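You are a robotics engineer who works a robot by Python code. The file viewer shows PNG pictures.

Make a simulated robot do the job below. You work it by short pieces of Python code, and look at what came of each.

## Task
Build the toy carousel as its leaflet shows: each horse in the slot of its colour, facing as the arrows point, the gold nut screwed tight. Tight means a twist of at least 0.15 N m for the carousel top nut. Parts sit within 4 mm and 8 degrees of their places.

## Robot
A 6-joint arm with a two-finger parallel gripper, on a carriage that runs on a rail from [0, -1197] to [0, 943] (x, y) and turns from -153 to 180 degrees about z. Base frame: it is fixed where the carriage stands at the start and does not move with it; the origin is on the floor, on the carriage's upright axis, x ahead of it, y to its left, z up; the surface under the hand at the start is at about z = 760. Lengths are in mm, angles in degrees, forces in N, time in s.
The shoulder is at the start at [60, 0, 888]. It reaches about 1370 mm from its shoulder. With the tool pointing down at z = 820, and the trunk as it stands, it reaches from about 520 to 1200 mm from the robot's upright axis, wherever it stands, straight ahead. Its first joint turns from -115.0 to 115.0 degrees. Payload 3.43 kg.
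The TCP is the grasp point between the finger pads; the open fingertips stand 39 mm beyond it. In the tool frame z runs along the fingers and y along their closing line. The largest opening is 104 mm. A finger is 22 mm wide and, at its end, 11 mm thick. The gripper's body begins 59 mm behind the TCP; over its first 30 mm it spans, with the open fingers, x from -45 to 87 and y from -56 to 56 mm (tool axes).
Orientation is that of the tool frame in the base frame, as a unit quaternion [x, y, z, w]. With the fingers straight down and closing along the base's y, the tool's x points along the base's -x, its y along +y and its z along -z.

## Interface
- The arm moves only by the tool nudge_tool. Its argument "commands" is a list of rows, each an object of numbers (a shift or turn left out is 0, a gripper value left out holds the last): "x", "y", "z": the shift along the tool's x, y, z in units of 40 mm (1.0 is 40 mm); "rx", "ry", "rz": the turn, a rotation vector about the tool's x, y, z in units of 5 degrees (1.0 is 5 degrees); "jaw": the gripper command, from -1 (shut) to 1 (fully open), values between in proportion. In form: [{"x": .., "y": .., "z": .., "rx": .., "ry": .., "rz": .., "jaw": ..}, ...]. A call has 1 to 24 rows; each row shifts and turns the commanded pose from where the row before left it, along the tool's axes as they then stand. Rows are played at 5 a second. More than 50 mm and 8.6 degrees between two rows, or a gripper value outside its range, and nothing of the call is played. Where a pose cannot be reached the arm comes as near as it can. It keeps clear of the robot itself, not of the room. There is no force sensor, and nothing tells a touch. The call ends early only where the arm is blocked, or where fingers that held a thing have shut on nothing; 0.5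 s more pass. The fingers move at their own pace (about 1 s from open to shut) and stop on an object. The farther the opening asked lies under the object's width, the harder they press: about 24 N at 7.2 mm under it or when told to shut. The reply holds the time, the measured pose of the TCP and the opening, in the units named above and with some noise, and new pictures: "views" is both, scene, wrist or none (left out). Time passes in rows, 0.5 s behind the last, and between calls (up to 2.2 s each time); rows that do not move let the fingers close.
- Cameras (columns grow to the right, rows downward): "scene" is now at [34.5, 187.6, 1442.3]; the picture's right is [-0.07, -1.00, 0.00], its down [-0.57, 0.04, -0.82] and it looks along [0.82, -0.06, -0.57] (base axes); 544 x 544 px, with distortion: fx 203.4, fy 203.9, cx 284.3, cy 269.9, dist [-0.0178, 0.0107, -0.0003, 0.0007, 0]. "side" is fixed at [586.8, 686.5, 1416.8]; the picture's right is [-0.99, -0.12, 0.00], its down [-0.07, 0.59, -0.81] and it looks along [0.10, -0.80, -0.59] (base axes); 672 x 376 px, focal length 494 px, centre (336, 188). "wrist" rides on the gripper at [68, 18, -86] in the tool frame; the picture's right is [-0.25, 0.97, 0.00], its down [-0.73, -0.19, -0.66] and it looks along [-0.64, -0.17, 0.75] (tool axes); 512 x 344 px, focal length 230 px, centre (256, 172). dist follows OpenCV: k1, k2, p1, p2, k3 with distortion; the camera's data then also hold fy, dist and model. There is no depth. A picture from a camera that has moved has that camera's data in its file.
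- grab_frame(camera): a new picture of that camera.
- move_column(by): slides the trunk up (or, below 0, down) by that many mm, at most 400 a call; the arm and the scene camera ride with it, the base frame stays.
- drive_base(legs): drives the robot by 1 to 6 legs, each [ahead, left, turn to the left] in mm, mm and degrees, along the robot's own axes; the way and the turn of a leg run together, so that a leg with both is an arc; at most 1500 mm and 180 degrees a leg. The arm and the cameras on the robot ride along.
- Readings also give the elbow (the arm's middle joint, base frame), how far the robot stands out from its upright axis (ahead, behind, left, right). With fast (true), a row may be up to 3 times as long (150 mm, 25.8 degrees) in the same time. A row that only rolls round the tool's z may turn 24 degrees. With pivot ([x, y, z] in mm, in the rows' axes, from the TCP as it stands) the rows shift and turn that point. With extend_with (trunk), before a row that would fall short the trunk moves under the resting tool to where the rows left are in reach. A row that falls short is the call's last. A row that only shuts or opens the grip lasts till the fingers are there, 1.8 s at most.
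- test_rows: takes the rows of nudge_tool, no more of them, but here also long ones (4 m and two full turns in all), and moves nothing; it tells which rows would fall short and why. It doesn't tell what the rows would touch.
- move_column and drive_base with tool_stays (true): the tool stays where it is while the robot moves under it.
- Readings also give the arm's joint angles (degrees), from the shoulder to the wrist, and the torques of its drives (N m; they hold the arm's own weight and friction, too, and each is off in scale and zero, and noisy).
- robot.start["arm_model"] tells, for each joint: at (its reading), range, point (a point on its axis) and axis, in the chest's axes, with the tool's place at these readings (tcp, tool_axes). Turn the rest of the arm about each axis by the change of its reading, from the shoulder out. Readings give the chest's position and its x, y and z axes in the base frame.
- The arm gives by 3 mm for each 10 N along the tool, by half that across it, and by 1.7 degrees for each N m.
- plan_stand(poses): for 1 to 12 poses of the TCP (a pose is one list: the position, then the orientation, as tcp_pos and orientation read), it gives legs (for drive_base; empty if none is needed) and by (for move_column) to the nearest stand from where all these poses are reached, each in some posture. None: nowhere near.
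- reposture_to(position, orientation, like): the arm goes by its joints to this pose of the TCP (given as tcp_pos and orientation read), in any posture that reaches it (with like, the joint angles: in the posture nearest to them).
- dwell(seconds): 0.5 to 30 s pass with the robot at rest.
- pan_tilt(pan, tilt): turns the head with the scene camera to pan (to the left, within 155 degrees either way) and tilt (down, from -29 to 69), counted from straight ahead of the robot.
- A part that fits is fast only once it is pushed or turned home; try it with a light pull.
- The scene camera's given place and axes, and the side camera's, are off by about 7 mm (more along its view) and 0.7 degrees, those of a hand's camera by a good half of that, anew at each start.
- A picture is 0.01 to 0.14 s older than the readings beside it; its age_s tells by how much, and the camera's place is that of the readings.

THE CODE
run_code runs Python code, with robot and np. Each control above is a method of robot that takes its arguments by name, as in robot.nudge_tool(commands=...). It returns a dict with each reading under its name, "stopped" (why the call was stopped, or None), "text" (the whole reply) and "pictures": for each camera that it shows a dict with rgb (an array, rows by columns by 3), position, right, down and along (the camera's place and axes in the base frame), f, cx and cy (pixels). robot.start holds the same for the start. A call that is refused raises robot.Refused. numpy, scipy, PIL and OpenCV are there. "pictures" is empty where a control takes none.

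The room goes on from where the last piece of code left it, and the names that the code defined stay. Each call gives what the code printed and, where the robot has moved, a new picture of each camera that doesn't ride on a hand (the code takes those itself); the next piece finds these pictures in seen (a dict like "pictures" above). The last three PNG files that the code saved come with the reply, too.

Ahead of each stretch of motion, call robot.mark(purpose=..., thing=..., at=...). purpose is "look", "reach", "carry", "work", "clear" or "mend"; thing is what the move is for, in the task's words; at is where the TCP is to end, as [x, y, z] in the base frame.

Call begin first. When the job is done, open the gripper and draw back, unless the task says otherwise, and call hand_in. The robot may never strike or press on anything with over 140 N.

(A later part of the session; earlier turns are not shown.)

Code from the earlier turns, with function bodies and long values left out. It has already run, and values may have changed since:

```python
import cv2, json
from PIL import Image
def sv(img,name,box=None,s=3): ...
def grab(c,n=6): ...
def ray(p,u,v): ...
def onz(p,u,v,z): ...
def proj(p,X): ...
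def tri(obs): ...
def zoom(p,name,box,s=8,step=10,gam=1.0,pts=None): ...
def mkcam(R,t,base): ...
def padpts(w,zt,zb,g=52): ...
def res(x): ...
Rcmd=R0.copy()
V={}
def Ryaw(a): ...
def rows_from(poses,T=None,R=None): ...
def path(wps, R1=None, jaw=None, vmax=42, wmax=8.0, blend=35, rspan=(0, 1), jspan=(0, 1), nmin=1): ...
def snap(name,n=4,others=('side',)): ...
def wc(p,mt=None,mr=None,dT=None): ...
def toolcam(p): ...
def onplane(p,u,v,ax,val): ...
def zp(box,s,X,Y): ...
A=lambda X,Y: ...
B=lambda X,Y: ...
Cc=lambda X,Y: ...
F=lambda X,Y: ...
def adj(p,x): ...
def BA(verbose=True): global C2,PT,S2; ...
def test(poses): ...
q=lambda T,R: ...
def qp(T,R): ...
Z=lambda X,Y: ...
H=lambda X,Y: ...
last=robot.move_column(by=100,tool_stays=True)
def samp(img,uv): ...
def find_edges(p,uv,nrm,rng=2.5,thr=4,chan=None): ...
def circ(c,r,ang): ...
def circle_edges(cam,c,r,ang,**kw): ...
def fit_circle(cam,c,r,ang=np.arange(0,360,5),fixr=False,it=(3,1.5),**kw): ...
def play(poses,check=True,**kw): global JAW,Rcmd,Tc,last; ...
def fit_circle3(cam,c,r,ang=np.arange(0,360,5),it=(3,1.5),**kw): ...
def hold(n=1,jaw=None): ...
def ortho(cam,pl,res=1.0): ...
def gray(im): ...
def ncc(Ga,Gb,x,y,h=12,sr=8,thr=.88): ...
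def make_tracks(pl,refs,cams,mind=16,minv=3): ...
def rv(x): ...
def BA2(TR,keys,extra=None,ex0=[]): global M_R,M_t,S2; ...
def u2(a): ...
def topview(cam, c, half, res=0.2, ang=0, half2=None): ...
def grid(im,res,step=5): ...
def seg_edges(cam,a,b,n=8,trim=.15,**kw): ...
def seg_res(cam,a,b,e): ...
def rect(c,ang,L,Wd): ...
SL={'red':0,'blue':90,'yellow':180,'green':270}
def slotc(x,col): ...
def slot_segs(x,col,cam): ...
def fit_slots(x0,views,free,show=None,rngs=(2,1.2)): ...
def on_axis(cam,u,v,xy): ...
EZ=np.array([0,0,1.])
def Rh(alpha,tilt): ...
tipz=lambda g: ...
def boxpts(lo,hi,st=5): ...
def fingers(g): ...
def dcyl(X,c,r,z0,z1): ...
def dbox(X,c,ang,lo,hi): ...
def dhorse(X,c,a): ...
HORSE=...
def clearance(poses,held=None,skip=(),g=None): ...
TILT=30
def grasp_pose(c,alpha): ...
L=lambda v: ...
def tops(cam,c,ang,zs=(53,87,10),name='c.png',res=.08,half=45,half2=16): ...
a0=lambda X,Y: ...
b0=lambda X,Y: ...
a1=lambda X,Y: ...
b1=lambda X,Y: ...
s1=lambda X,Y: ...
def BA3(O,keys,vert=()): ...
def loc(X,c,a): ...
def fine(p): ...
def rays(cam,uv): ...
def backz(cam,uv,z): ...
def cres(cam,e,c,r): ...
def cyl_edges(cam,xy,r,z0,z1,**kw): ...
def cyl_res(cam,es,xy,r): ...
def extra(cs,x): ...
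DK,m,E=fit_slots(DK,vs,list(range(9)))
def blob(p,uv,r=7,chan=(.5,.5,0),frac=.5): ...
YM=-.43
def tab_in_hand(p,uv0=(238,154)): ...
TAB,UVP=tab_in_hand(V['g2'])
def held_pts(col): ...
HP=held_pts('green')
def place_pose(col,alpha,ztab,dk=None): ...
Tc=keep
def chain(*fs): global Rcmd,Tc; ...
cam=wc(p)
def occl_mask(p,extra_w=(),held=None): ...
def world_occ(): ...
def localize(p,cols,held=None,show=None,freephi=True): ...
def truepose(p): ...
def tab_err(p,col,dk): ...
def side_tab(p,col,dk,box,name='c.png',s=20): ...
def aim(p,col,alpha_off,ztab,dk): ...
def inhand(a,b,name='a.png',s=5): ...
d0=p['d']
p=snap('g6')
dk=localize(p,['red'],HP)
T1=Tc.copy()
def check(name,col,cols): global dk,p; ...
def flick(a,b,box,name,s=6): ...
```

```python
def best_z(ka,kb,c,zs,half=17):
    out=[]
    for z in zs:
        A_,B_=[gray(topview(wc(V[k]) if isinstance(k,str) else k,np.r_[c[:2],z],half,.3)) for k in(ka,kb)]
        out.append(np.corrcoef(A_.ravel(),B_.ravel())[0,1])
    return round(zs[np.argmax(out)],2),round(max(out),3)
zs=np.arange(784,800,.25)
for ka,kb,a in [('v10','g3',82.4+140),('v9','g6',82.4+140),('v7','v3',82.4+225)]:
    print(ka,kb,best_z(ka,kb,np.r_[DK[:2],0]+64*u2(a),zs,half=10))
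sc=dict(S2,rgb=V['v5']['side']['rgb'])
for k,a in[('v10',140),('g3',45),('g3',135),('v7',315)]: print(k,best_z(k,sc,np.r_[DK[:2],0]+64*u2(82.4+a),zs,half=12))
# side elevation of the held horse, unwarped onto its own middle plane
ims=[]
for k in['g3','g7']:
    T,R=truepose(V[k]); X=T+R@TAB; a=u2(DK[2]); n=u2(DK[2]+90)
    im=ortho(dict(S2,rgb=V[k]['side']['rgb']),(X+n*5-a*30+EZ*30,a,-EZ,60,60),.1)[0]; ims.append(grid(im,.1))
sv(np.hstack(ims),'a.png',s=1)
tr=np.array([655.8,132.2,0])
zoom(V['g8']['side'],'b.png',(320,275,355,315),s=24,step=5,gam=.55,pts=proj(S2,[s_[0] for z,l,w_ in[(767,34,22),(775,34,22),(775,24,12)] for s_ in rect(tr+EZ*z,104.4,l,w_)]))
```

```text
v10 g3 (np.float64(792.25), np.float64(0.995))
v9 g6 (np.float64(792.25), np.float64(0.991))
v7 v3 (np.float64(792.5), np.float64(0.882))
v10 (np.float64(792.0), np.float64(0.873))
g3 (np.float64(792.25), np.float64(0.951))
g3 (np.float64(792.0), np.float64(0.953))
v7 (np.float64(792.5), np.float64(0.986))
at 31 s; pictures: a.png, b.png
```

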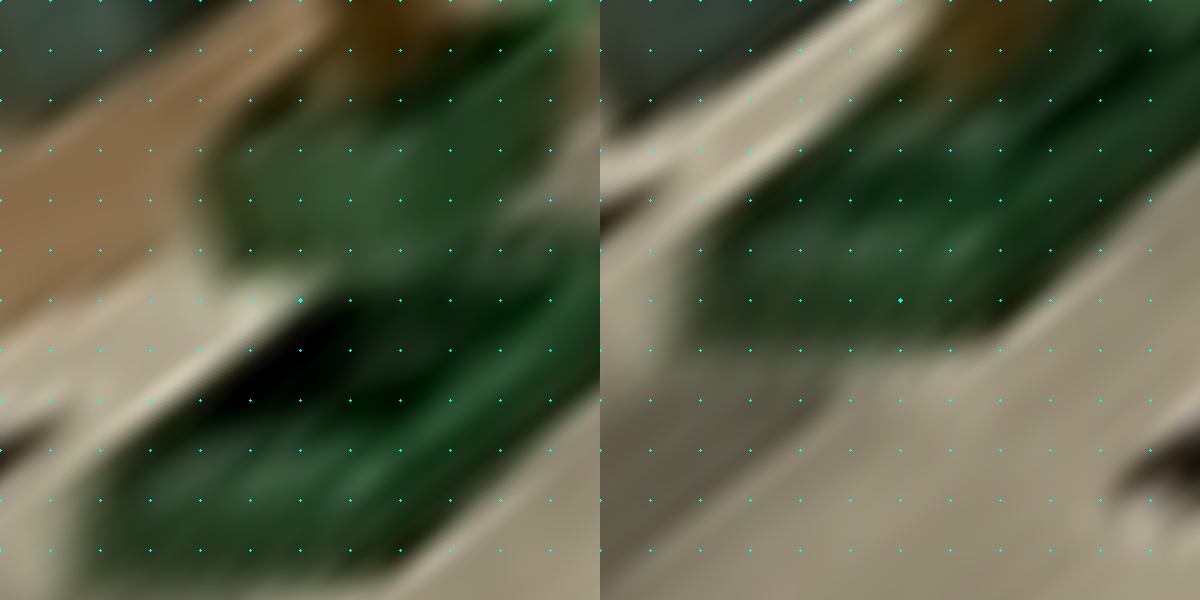

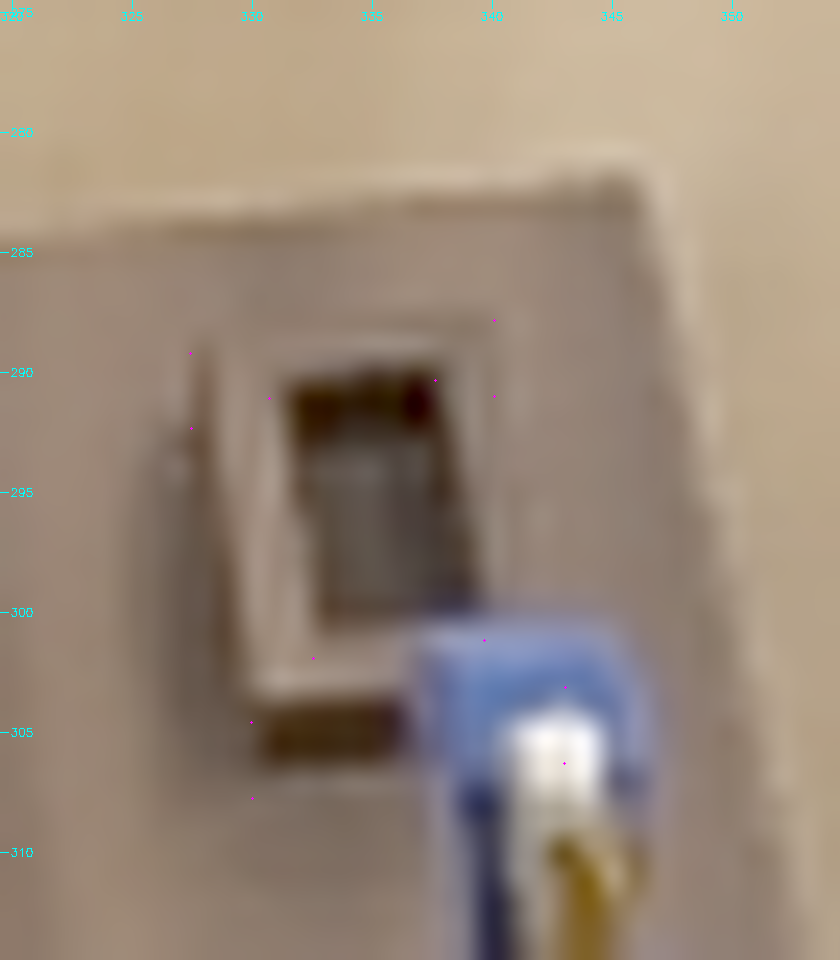

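```python
robot.mark(purpose='work',thing='green horse',at=[float(T1[0]),float(T1[1]),849.2])
play([(np.r_[T1[:2],z],Rcmd,None) for z in(857,862,862,858,854,850.7)])
check('g9','green',['red'])
play([(np.r_[T1[:2],z],Rcmd,None) for z in(847,844,842)])
check('g10','green',['red'])
play([(np.r_[T1[:2],z],Rcmd,None) for z in(846,849,849.9)])
check('g11','green',['red'])
flick(V['g10']['side'],p['side'],(195,125,295,250),'c.png'); flick(V['g10'],p,(60,0,340,280),'b.png',s=2.3)
```

```text
t 32.7 cmd [915.4 -93.9 850.7] err [0.6 2.3 0.5] [-0.05  0.05  0.09] gap 13.9 stop None 
  q [13.3, 50.8, 0.0, 94.1, 42.6, 47.3, 51.8] tq [-2.97, -66.67, 0.78, -13.16, 0.58, 0.73, 0.14]
loc [ 1.52  0.23  1.1   0.09  0.05  0.21 -0.21] read [ 0.56  2.31  0.5  -0.02  0.08  0.2 ] n 56 48 res 0.16
tab [917.55 -84.05 793.52] to go [0.01 0.01 8.96] yaw 0.01
t 33.7 cmd [915.4 -93.9 842. ] err [1.6 1.9 7. ] [ 0.28 -0.04  0.32] gap 13.9 stop None 
  q [13.4, 51.0, 0.0, 94.1, 43.0, 47.3, 51.2] tq [-0.47, -54.05, 1.43, -9.66, -0.72, -1.13, 0.15]
loc [ 1.48 -0.2   7.    0.42 -0.05  0.23 -0.27] read [1.56 1.91 7.   0.4  0.02 0.23] n 57 48 res 0.17
tab [917.61 -84.15 790.78] to go [-0.06  0.05 11.7 ] yaw -0.07
t 34.7 cmd [915.4 -93.9 849.9] err [1.5 2.  0.5] [0.13 0.02 0.16] gap 13.9 stop None 
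  q [13.3, 50.8, 0.0, 94.1, 42.6, 47.2, 51.7] tq [0.37, -69.16, 1.19, -12.97, 0.0, 0.49, -0.02]
loc [ 1.36  0.14  0.52  0.11 -0.02  0.21 -0.13] read [1.46 2.01 0.5  0.02 0.02 0.21] n 57 48 res 0.16
tab [917.46 -84.13 792.14] to go [ 0.11  0.16 10.34] yaw 0.09
at 35 s; pictures: scene, side, c.png, b.png
```

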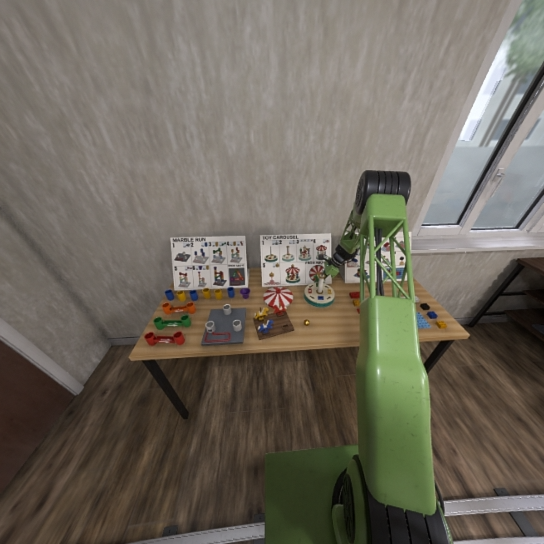

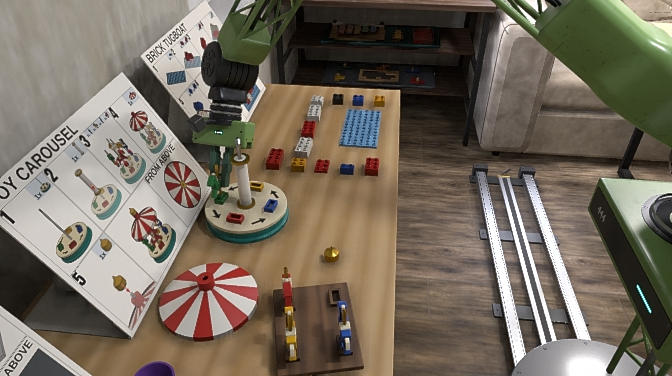

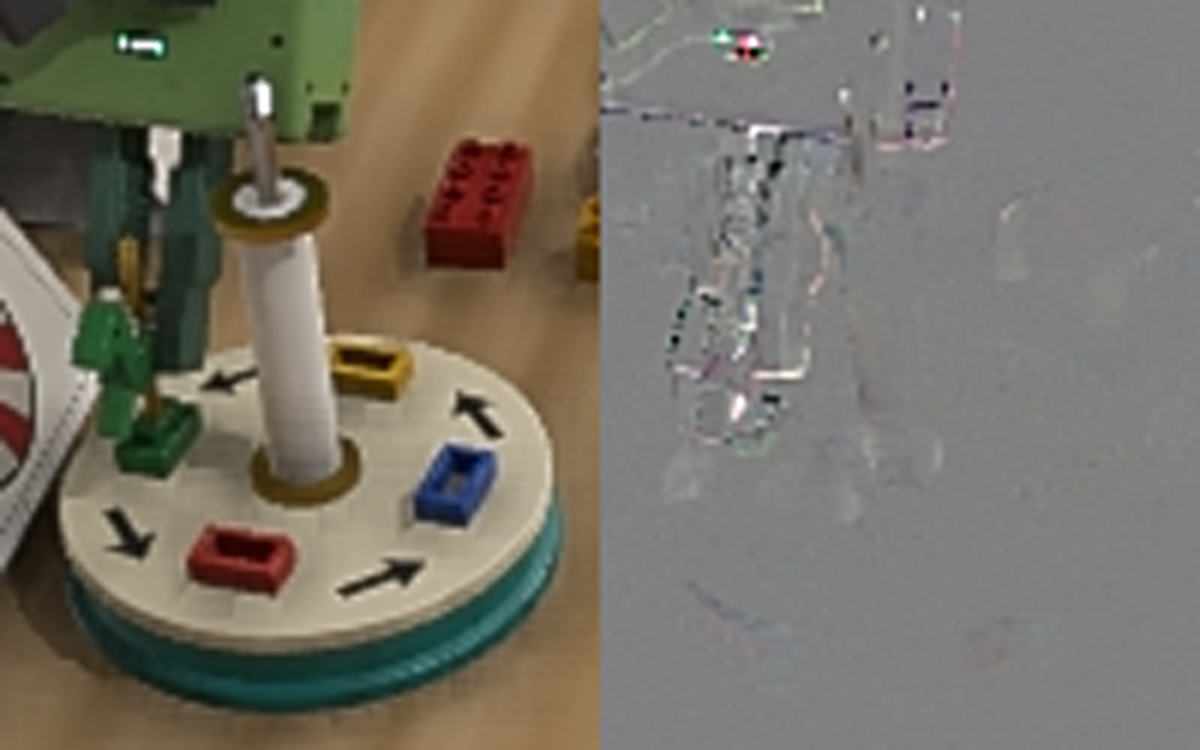

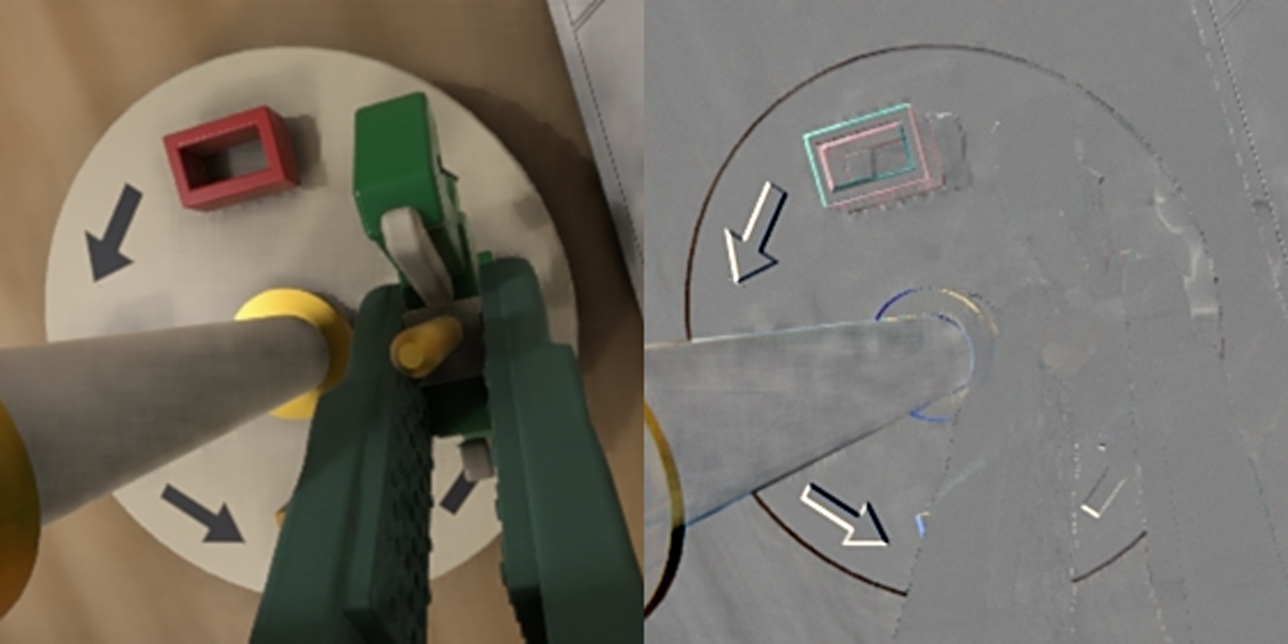

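```python
def fingers(g): 
    t=tipz(g); return np.vstack([boxpts([-11,g/2,t-20],[11,g/2+11,t],4),boxpts([-11,-g/2-11,t-20],[11,-g/2,t],4),boxpts([-11,g/2,-59],[11,g/2+17,t-20],4),boxpts([-11,-g/2-17,-59],[11,-g/2,t-20],4)])
def placed(col):
    c=slotc(DK,col); c[2]=790.5; HORSE[col]=(c,DK[2]+SL[col]+90)
DK[2]-=.1
placed('green')
HORSE['red']=(np.array([733.2,152.1,766]),104.4); HORSE['yellow']=(np.array([709.9,243,766]),-75.6); HORSE['blue']=(np.array([632.4,223.2,766]),-75.6)
BIAS=np.array([1.4,.8,0])
def grasp_pose(c,alpha): return c+u2(alpha)*-9+EZ*59.3-BIAS, rv([.1,-.15,-.15])@Rh(alpha,TILT)
Tg,Rg=grasp_pose(HORSE['yellow'][0],104.4)
robot.mark(purpose='carry',thing='green horse',at=[float(T1[0]),float(T1[1]),849])
play([(np.r_[T1[:2],847.5],Rcmd,None)])
robot.mark(purpose='clear',thing='green horse',at=L(Tc))
play([(Tc,Rcmd,27)])
p=snap('g12'); inhand(V['g10'],p)
ps=path([Tc+[0,0,85],[800,130,935],Tg+[8,-10,100],Tg+[0,0,55]],R1=Rg,jaw=40,rspan=(.25,.85),jspan=(.3,1),blend=30)
print(len(ps),clearance(ps),test(ps))
```

```text
t 35.0 cmd [915.4 -93.9 847.5] err [0.7 0.9 1.9] [0.03 0.08 0.27] gap 13.9 stop None 
  q [13.3, 51.0, 0.0, 94.1, 42.8, 47.3, 51.4] tq [-1.68, -66.64, 1.53, -12.24, -0.11, -0.21, -0.1]
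t 35.6 cmd [915.4 -93.9 847.5] err [ 2.   0.1 -0.8] [0.28 0.   0.17] gap 27.1 stop None 
  q [13.4, 51.0, 0.0, 94.1, 42.9, 47.2, 51.3] tq [-2.48, -70.39, 0.21, -12.58, 0.59, 0.55, 0.29]
14 {'rod': (-0.5, 3), 'column': (0.7, 3), 'deck': (31.6, 0), 'yellow': (12.8, 13), 'green': (4.6, 0)} every row is in reach
at 36 s; pictures: scene, side, a.png
```

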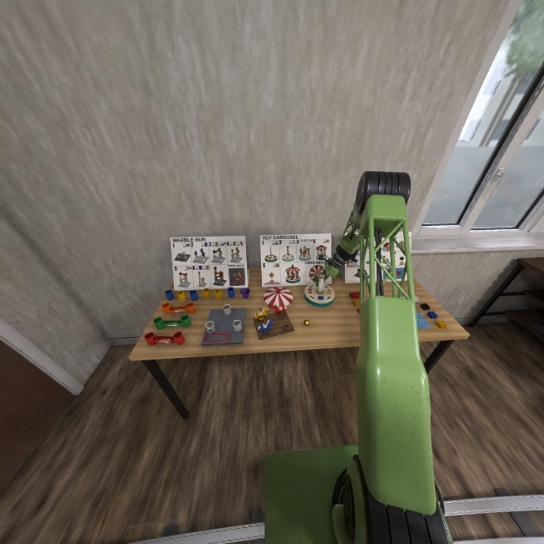

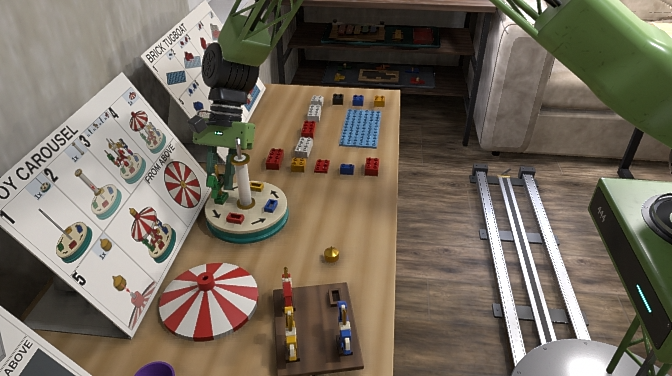

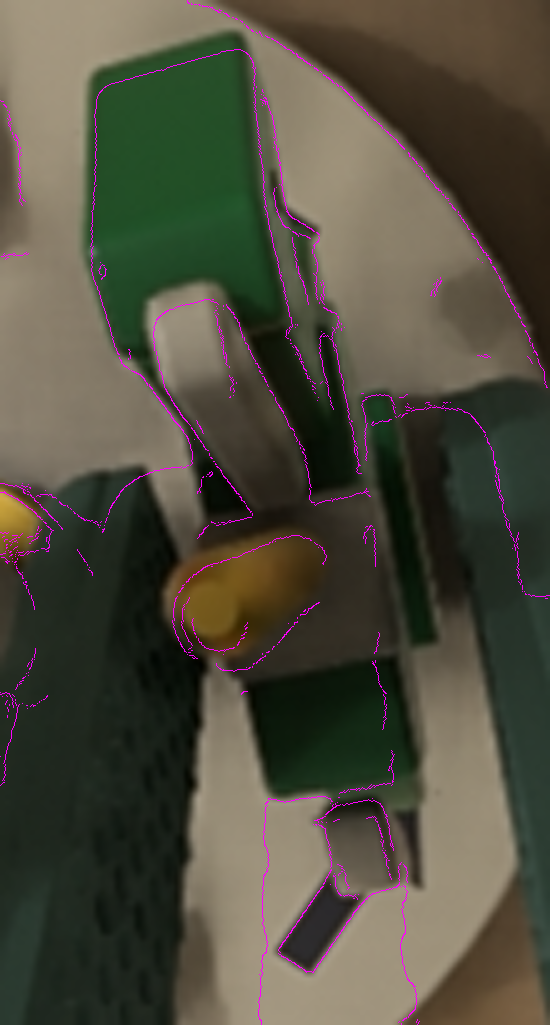

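```python
ps=path([Tc+[0,0,55],Tc+[8,10,100],Tc+[0,85,105],Tg+[15,-20,100],Tg+[0,0,55]],R1=Rg,jaw=40,rspan=(.35,.88),jspan=(.4,1),blend=30)
cl=clearance(ps); print(len(ps),cl)
assert min(v[0] for v in cl.values())>3
robot.mark(purpose='reach',thing='yellow horse',at=L(Tg))
play(ps)
def look(name):
    global p,cam
    p=snap(name); p['d']=np.r_[(BIAS+p['Tm']-Tc)/2,fine(p)]; cam=wc(p); print(p['d'].round(2))
look('y0')
zoom(p,'b.png',(0,0,512,344),s=2.5,step=20,pts=proj(cam,[h[0]+[0,0,z] for h in HORSE.values() for z in (55,88.6)]))
tops(cam,HORSE['yellow'][0],104.4,zs=(55,88.6,64))
```

```text
14 {'rod': (12.5, 1), 'column': (4.2, 1), 'deck': (31.7, 0), 'yellow': (12.8, 13), 'green': (4.6, 0)}
t 38.9 cmd [710.7 233.5 880.3] err [ 0.3  1.4 -1. ] [ 0.01 -0.14  0.05] gap 40.2 stop None 
  q [-11.0, 40.6, 0.0, 119.0, 57.1, 36.5, 35.2] tq [-1.85, -54.71, 1.86, -9.83, 0.36, 0.35, -0.36]
[ 0.83  1.11 -0.5  -0.06 -0.17 -0.04]
at 39 s; pictures: scene, side, b.png, c.png
```

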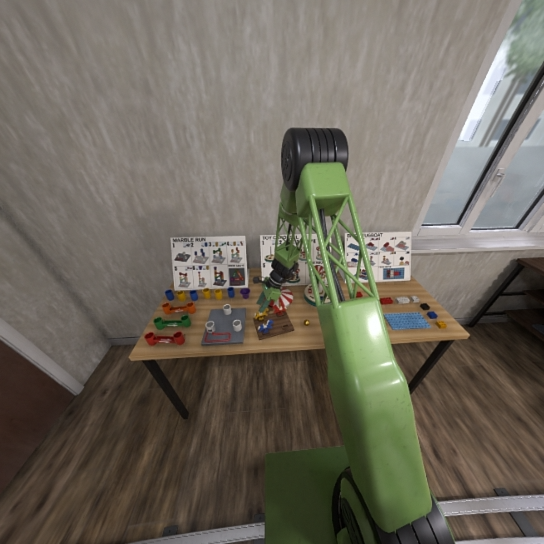

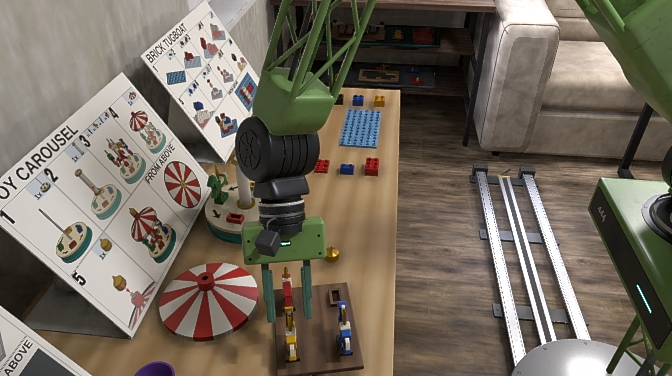

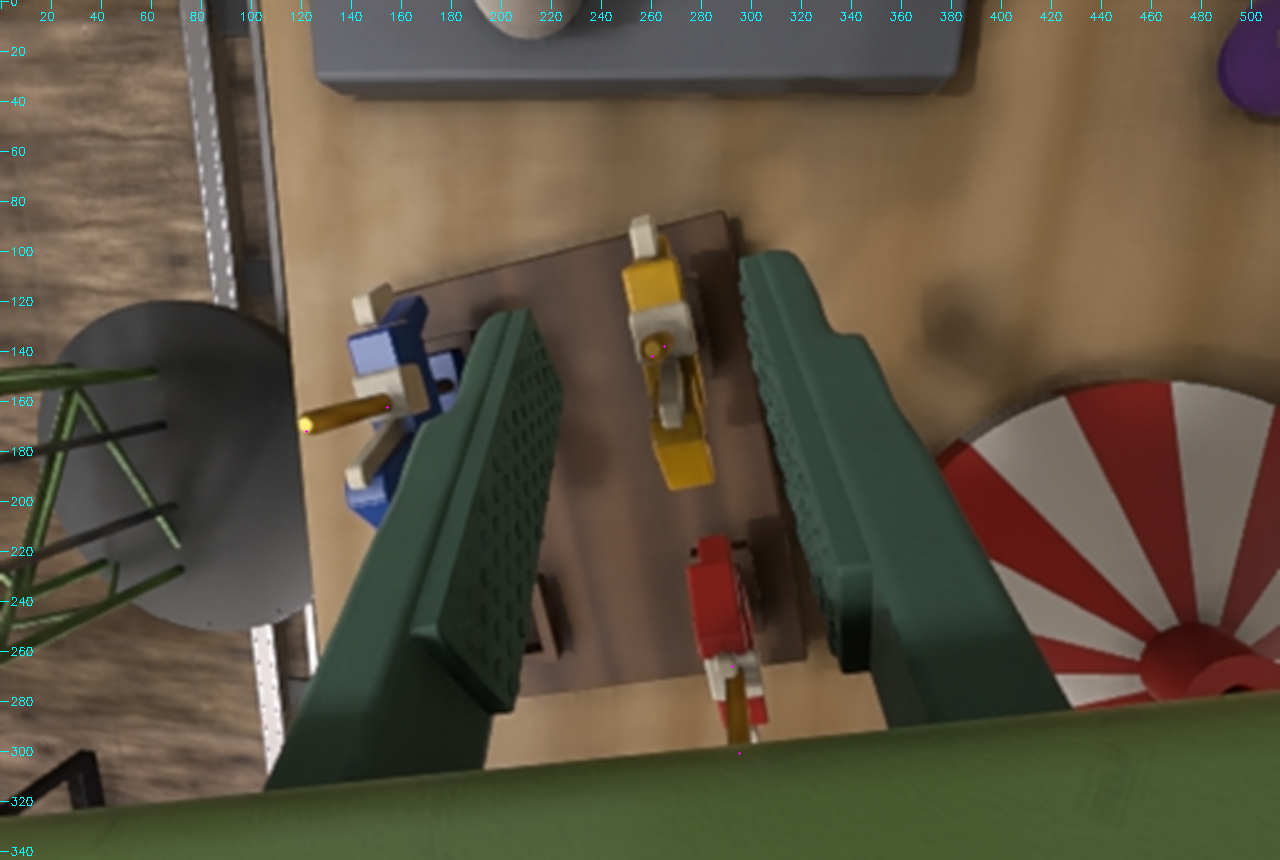

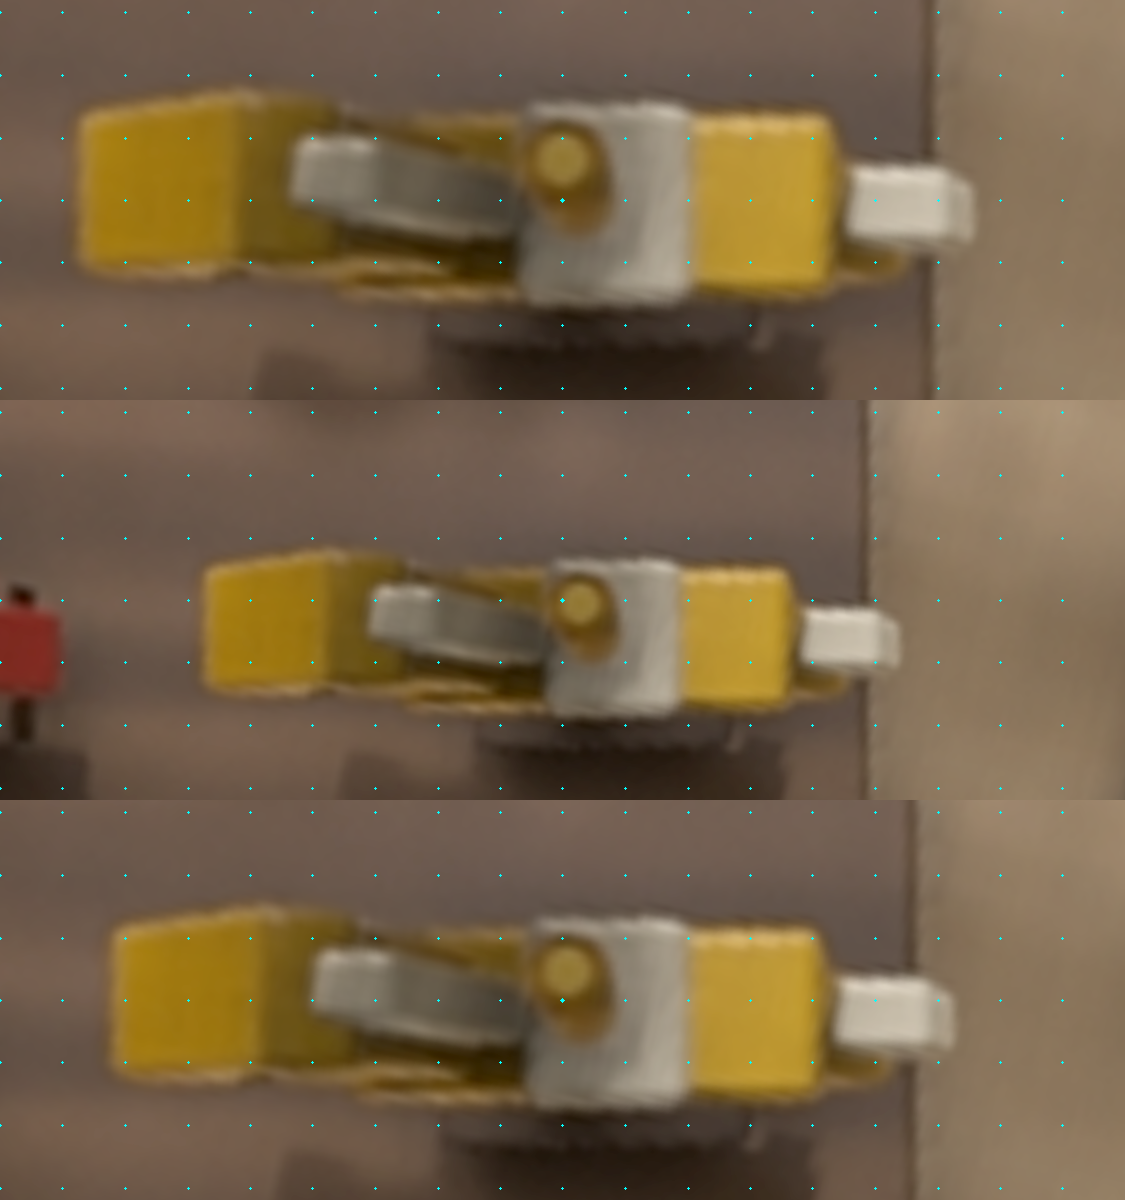

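```python
def go_grasp(col,dt,dl,name,alpha=104.4):
    global TAB,UVP,HP
    c=HORSE[col][0]+dt*u2(104.4)+dl*u2(194.4); HORSE[col]=(c,HORSE[col][1]); d=p['d']
    Rg=Rh(alpha,TILT); Tg=c+u2(alpha)*-9+EZ*59.8-Rg[:,1]*YM-d[:3]; Rg=rv(-d[3:])@Rg
    robot.mark(purpose='reach',thing=col+' horse',at=L(Tg))
    ps=path([Tg+[0,0,35],Tg],R1=Rg,jaw=30,vmax=20); print(clearance(ps))
    play(ps+[(Tg,Rg,26),(Tg,Rg,0),(Tg,Rg,0)])
    look(name); tops(cam,c,104.4,zs=(55,88.6)); zoom(p,'a.png',(195,60,315,250),s=6)
go_grasp('yellow',1.35,-.2,'y1')
```

```text
{'table': (39.0, 4), 'red': (13.2, 4), 'yellow': (6.3, 4), 'blue': (31.5, 4)}
t 41.1 cmd [711.6 234.6 826.3] err [1.  2.3 0.6] [0.06 0.05 0.16] gap 14.2 stop None 
  q [-10.9, 45.1, 0.0, 119.0, 61.6, 34.8, 29.1] tq [-1.79, -59.2, 3.75, -9.58, 0.45, 0.85, -0.22]
[1.21 1.53 0.3  0.13 0.16 0.27]
at 41 s; pictures: scene, side, c.png, a.png
```

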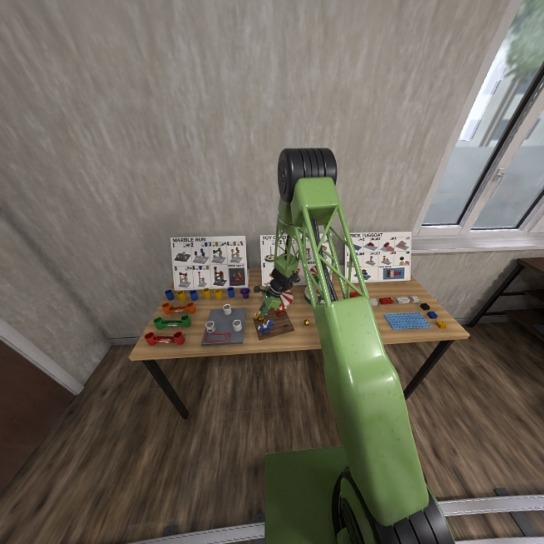

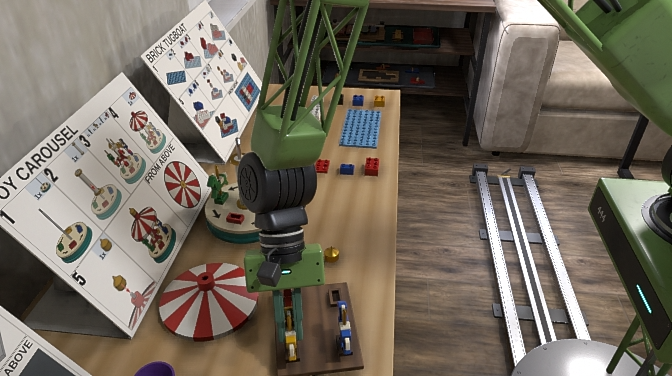

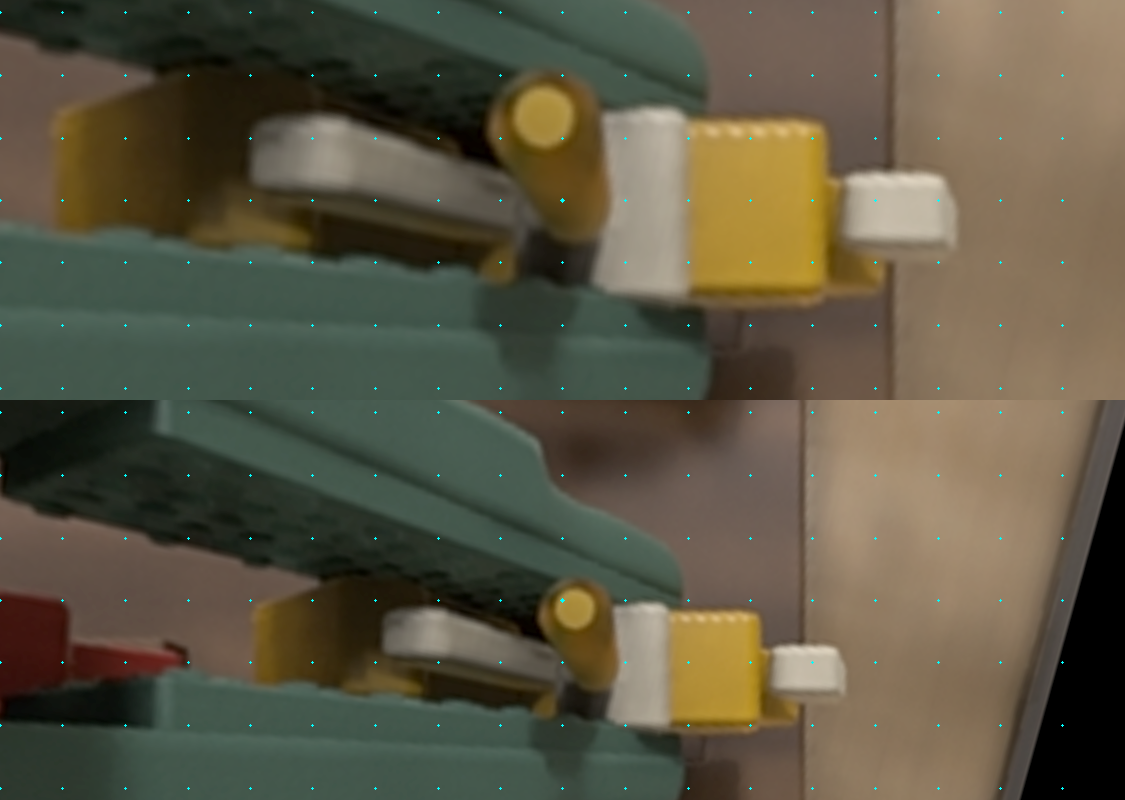

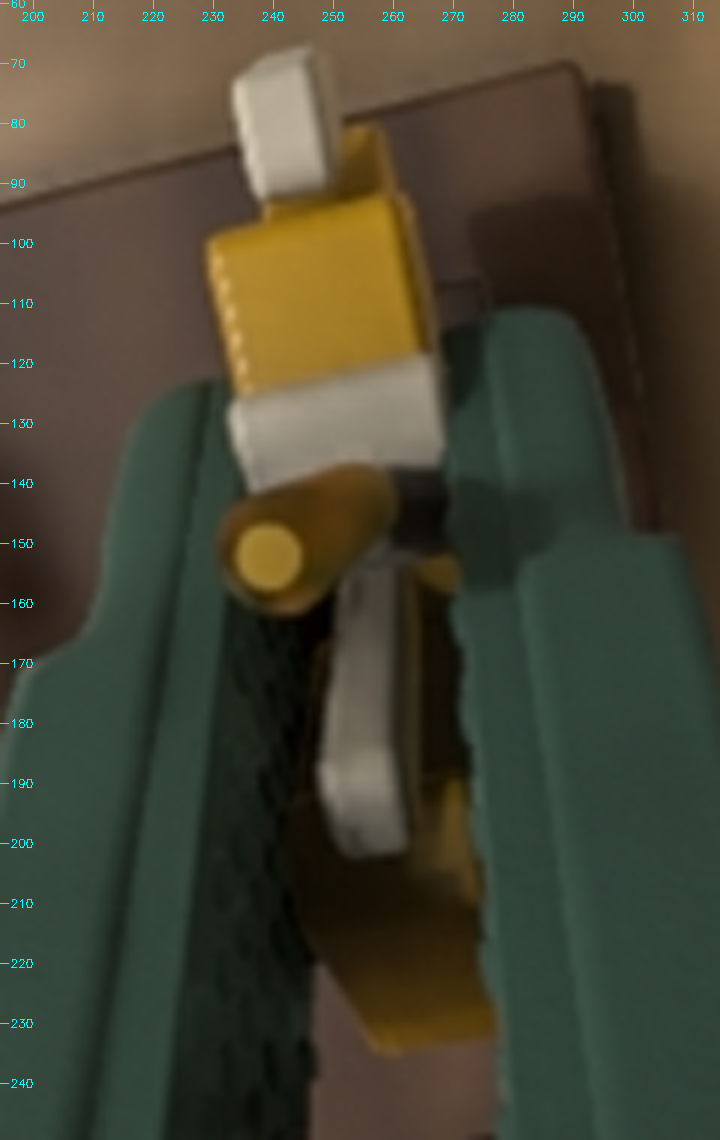

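```python
TAB,UVP=tab_in_hand(p,(239,152)); print(TAB)
HP=held_pts('yellow'); HORSE.pop('yellow')
def carry_plan(col,aoff,mid,ztab=807.5):
    Tp,Rp=place_pose(col,DK[2]+aoff,ztab); Tp=Tp-BIAS; out=u2(DK[2]+SL[col])
    return Tp,Rp,chain(lambda:[(Tc+[0,0,4],Rcmd,None),(Tc+[0,0,14],Rcmd,None)],lambda:path(mid(Tp)+[Tp+[0,0,70]+3*out,Tp+[0,0,20]],R1=Rp,rspan=(.15,.78),blend=40),lambda:[(Tp+[0,0,7],Rp,None),(Tp,Rp,None)])
Tp,Rp,ps=carry_plan('yellow',90,lambda Tp:[Tc+[0,0,95],[765,-90,942],[815,-140,942]])
cl=clearance(ps,HP,g=14); print(len(ps),cl,test(ps))
Tf,_=place_pose('yellow',DK[2]+90,791); keep=(Tc,Rcmd); Tc,Rcmd=Tp,Rp; print(clearance([(Tf,Rp,None)],g=27)); Tc,Rcmd=keep
assert min(v[0] for v in cl.values())>5
robot.mark(purpose='carry',thing='yellow horse',at=L(Tf))
play(ps)
look('y2'); dk=localize(p,['red','blue'],HP,'b.png'); tab_err(p,'yellow',dk)
side_tab(p,'yellow',dk,(230,135,280,200),s=14); inhand(V['y1'],p)
```

```text
pole px [239.2  152.28] 5.34 top [ 22.2   -0.43 -18.91] [ 22.64  -0.26 -19.55] z 853.8
[-21.51604384  -0.43        56.10390179]
20 {'rod': (11.3, 18), 'column': (11.6, 17), 'deck': (13.5, 19), 'table': (7.0, 0), 'red': (14.0, 0), 'blue': (32.3, 0), 'green': (12.3, 19)} every row is in reach
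{'rod': (11.5, 0), 'column': (9.0, 0), 'deck': (30.6, 0), 'green': (10.9, 0)}
t 45.5 cmd [ 865.  -131.8  866.8] err [ 0.2  0.9 -0.4] [-0.14  0.23 -0.02] gap 14.2 stop None 
  q [9.0, 53.3, 0.0, 84.4, -0.9, 72.5, -0.8] tq [-3.74, -71.65, 1.84, -13.38, 0.18, 1.03, 0.02]
[ 0.82  0.85 -0.22 -0.22  0.34 -0.02]
loc [ 1.4   0.78  0.16 -0.21  0.36 -0.02  0.09] read [ 0.23  0.9  -0.45 -0.22  0.34 -0.02] n 11 48 res 0.08
tab [ 856.6  -130.41  807.72] to go [ 0.46  0.22 -5.24] yaw 0.11
at 46 s; pictures: scene, side, b.png, c.png, a.png
```

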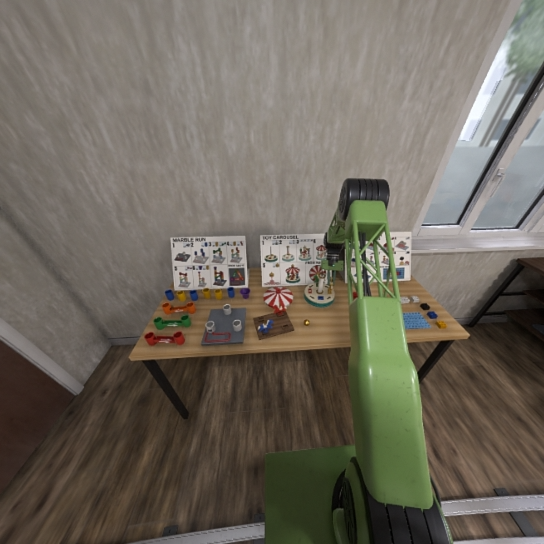

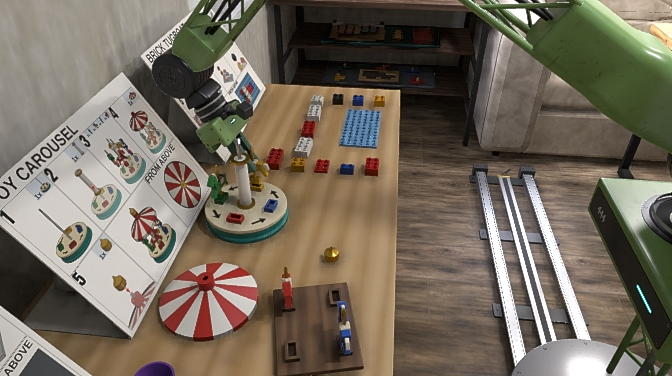

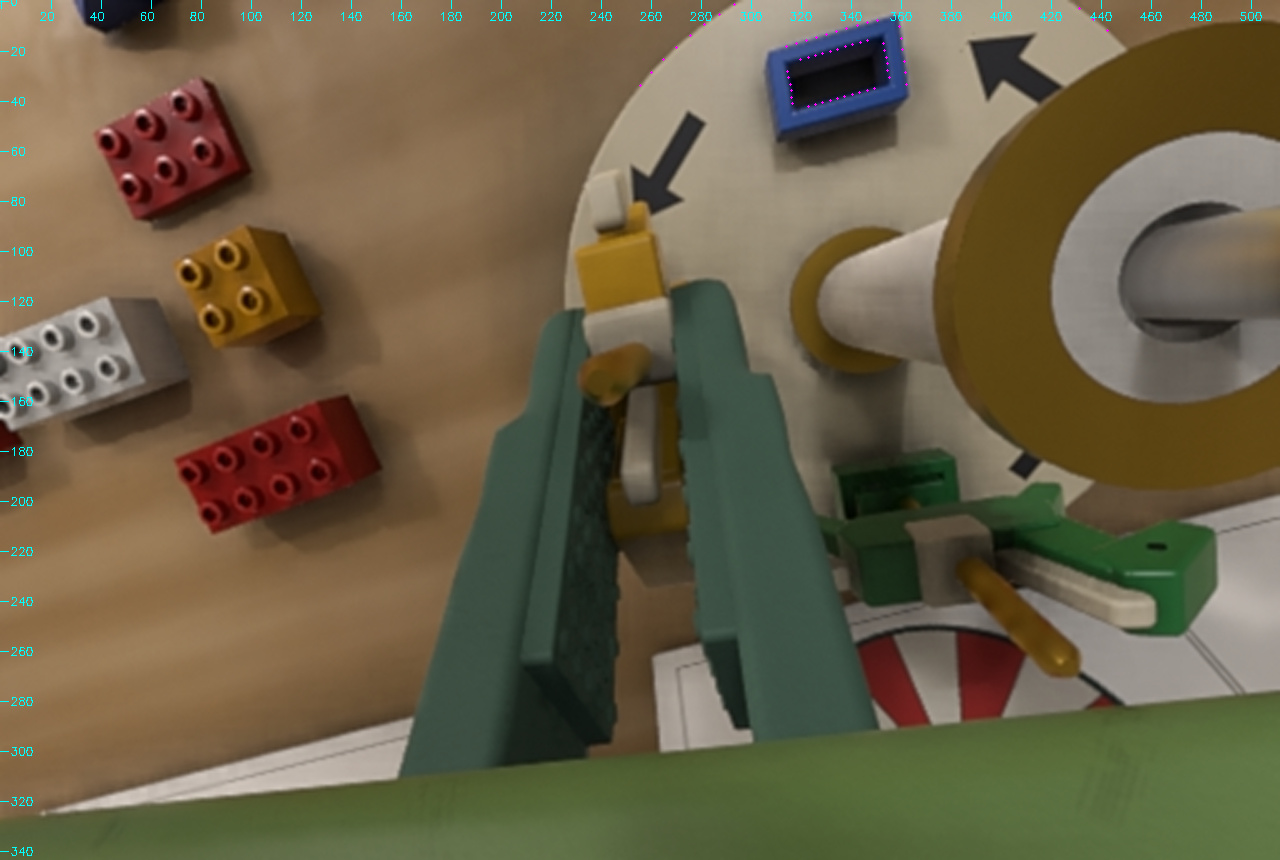

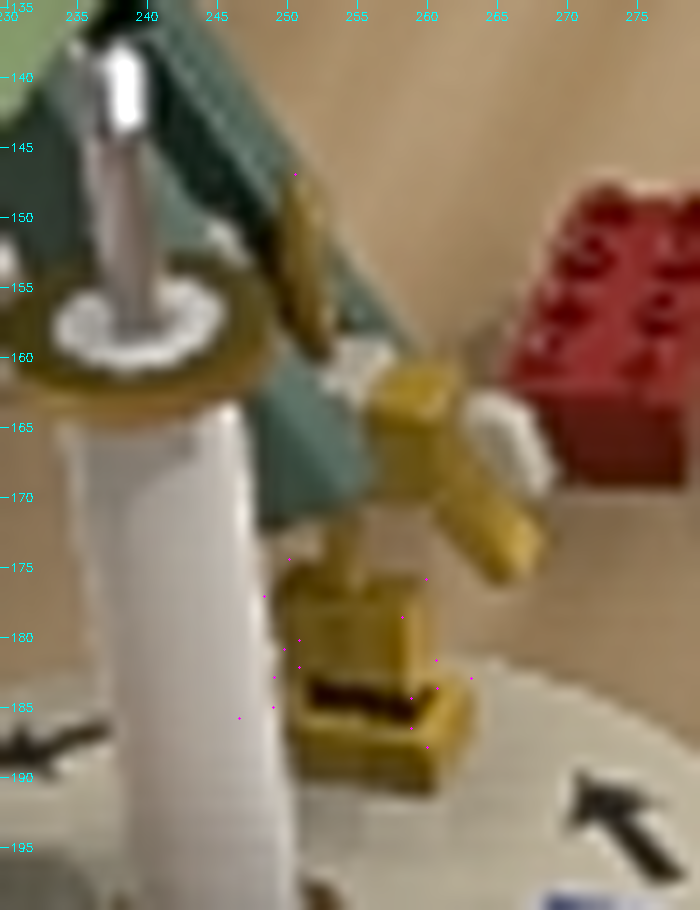

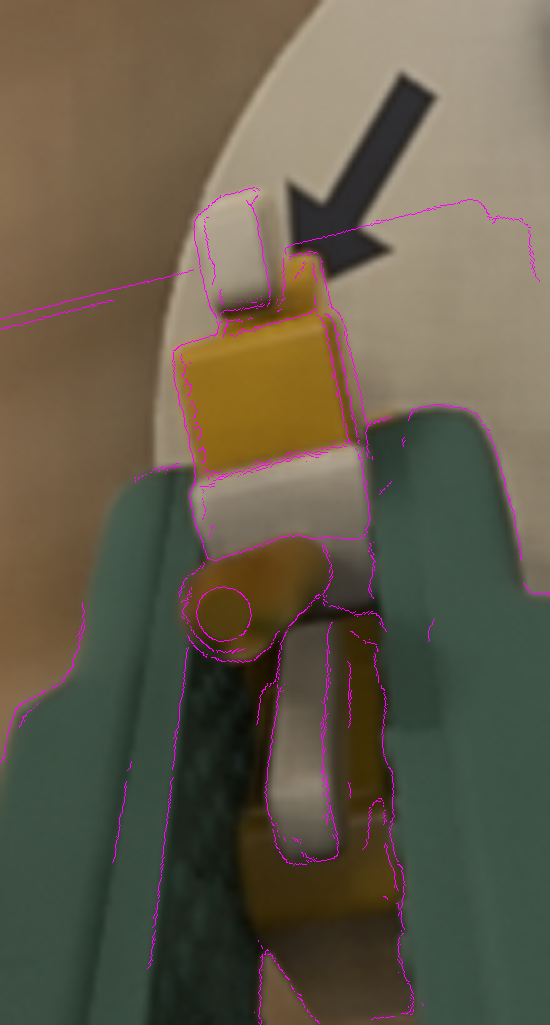

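```python
def insert(col,aoff,cols,n):
    T1,R1=aim(p,col,aoff,796,dk)
    robot.mark(purpose='carry',thing=col+' horse',at=L(T1-[0,0,5]))
    play([(T1+[0,0,dz],R1,None) for dz in(9,6,3,0)])
    check(n+'3',col,cols)
    assert p['d'][2]<1.5,'resists'
    robot.mark(purpose='work',thing=col+' horse',at=L(T1-[0,0,5]))
    play([(T1-[0,0,dz],R1,None) for dz in(3,6,8.5,10)])
    check(n+'4',col,cols)
insert('yellow',90,['blue'],'y')
side_tab(p,'yellow',dk,(230,135,280,200),s=14); inhand(V['y2'],p)
```

```text
t 46.6 cmd [ 865.1 -131.8  855.2] err [ 0.9  0.9 -0.9] [0.01 0.09 0.  ] gap 14.2 stop None 
  q [9.1, 53.9, 0.0, 84.8, -0.5, 71.1, -1.3] tq [-1.6, -71.76, 0.61, -13.07, -0.25, 0.9, 0.12]
loc [ 1.24 -0.01 -0.65  0.13  0.17  0.02  0.42] read [ 0.94  0.88 -0.88  0.12  0.16  0.02] n 8 42 res 0.09
tab [ 857.11 -130.63  795.17] to go [0.26 0.41 7.32] yaw 0.29
t 47.6 cmd [ 865.1 -131.8  845.2] err [1.4 0.1 5.5] [ 0.14  0.41 -0.02] gap 14.2 stop None 
  q [9.1, 54.4, 0.0, 84.5, -0.5, 71.2, -1.3] tq [-1.9, -59.24, 1.52, -11.84, -0.24, -1.39, 0.17]
loc [ 1.95  0.2   5.13  0.02  0.43 -0.13  0.06] read [ 1.44  0.08  5.52  0.03  0.43 -0.13] n 8 33 res 0.08
tab [ 857.56 -130.5   790.98] to go [-0.53  0.32 11.51] yaw 0.08
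at 48 s; pictures: scene, side, c.png, a.png
```

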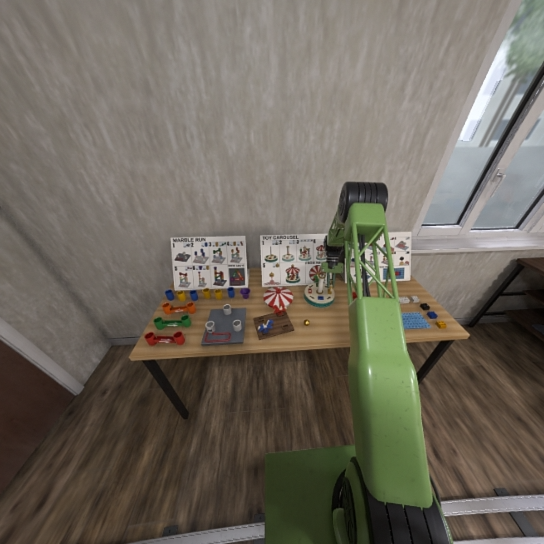

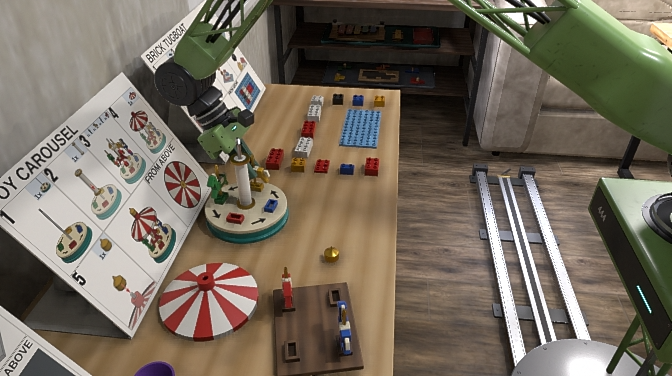

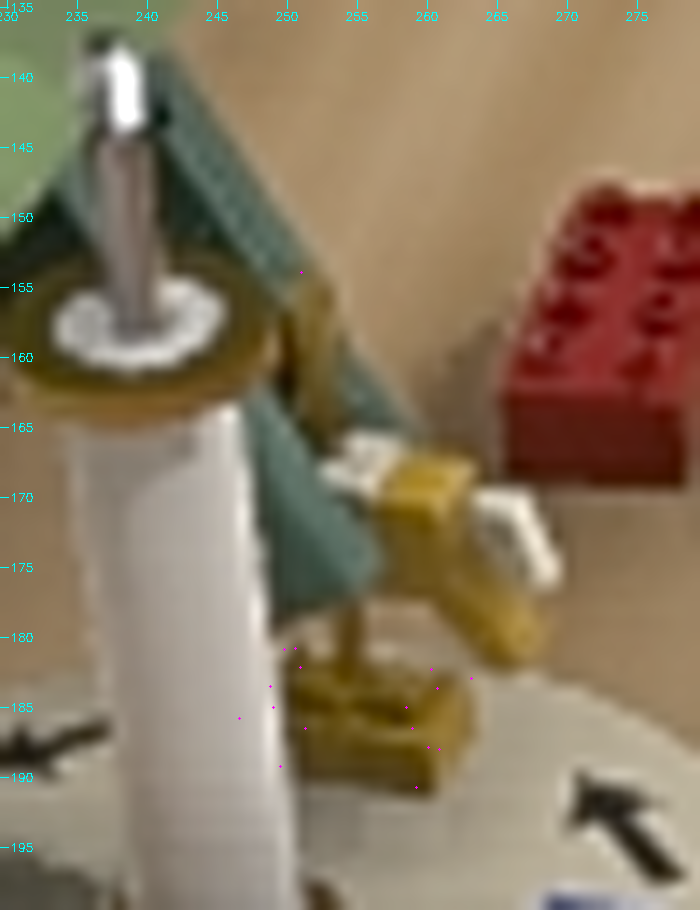

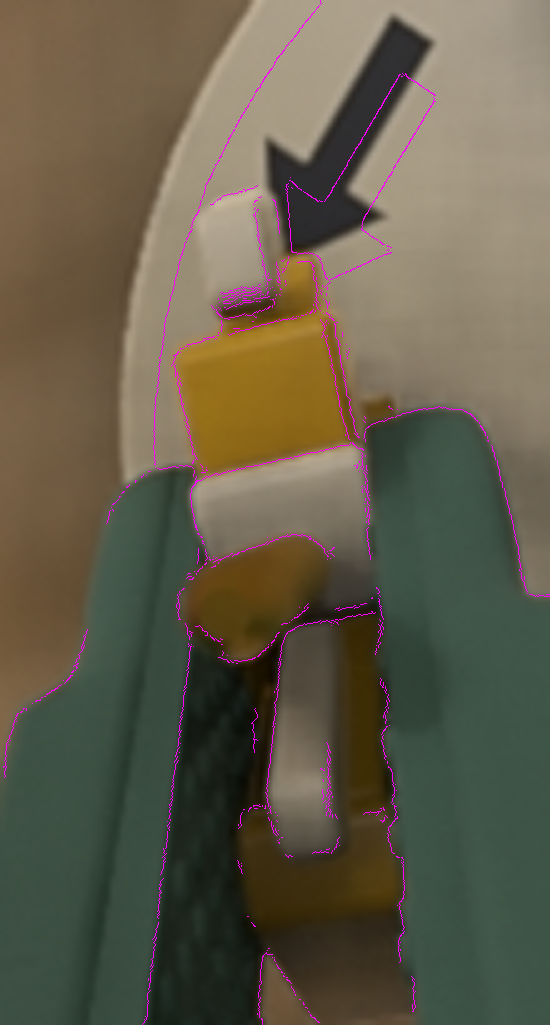

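```python
b=onz(wc(V['y0']),121.8,169.3,854.6); print(b); HORSE['blue']=(np.r_[b[:2],766],-75.6)
def release(col):
    placed(col); T1=Tc+[0,0,p['d'][2]-.7]
    robot.mark(purpose='clear',thing=col+' horse',at=L(T1))
    play([(T1,Rcmd,None),(T1,Rcmd,27)]); assert last['finger_gap']>24
release('yellow')
Tg,Rg=grasp_pose(HORSE['blue'][0],104.4)
ps=path([Tc+[0,0,55],Tc+[-10,-6,95],Tc+[-95,10,100],Tg+[15,-25,100],Tg+[0,0,55]],R1=Rg,jaw=40,rspan=(.3,.9),jspan=(.4,1),blend=40)
cl=clearance(ps); print(len(ps),cl)
assert min(v[0] for v in cl.values())>3
robot.mark(purpose='reach',thing='blue horse',at=L(Tg))
play(ps); look('b0')
tops(cam,HORSE['blue'][0],104.4,zs=(55,88.6,64))
```

```text
[632.35583009 224.78946944 854.6       ]
t 48.3 cmd [ 865.1 -131.8  849.6] err [ 1.2  0.3 -0.5] [ 0.19 -0.06 -0.16] gap 26.7 stop None 
  q [9.1, 54.2, 0.0, 84.8, -0.4, 70.6, -1.3] tq [-2.05, -71.46, -0.9, -13.12, -0.22, 0.69, -0.08]
16 {'rod': (10.6, 1), 'column': (5.3, 1), 'deck': (33.7, 0), 'blue': (12.8, 15), 'green': (14.1, 0), 'yellow': (5.0, 0)}
t 52.0 cmd [633.2 215.3 880.3] err [1.3 2.5 0.9] [-0.02  0.27  0.42] gap 40.1 stop None 
  q [-10.7, 37.7, 0.0, 128.6, 64.4, 33.6, 25.3] tq [-2.05, -49.79, 2.04, -7.8, 0.21, 0.92, -0.01]
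[1.35 1.66 0.45 0.04 0.28 0.46]
at 52 s; pictures: scene, side, c.png
```

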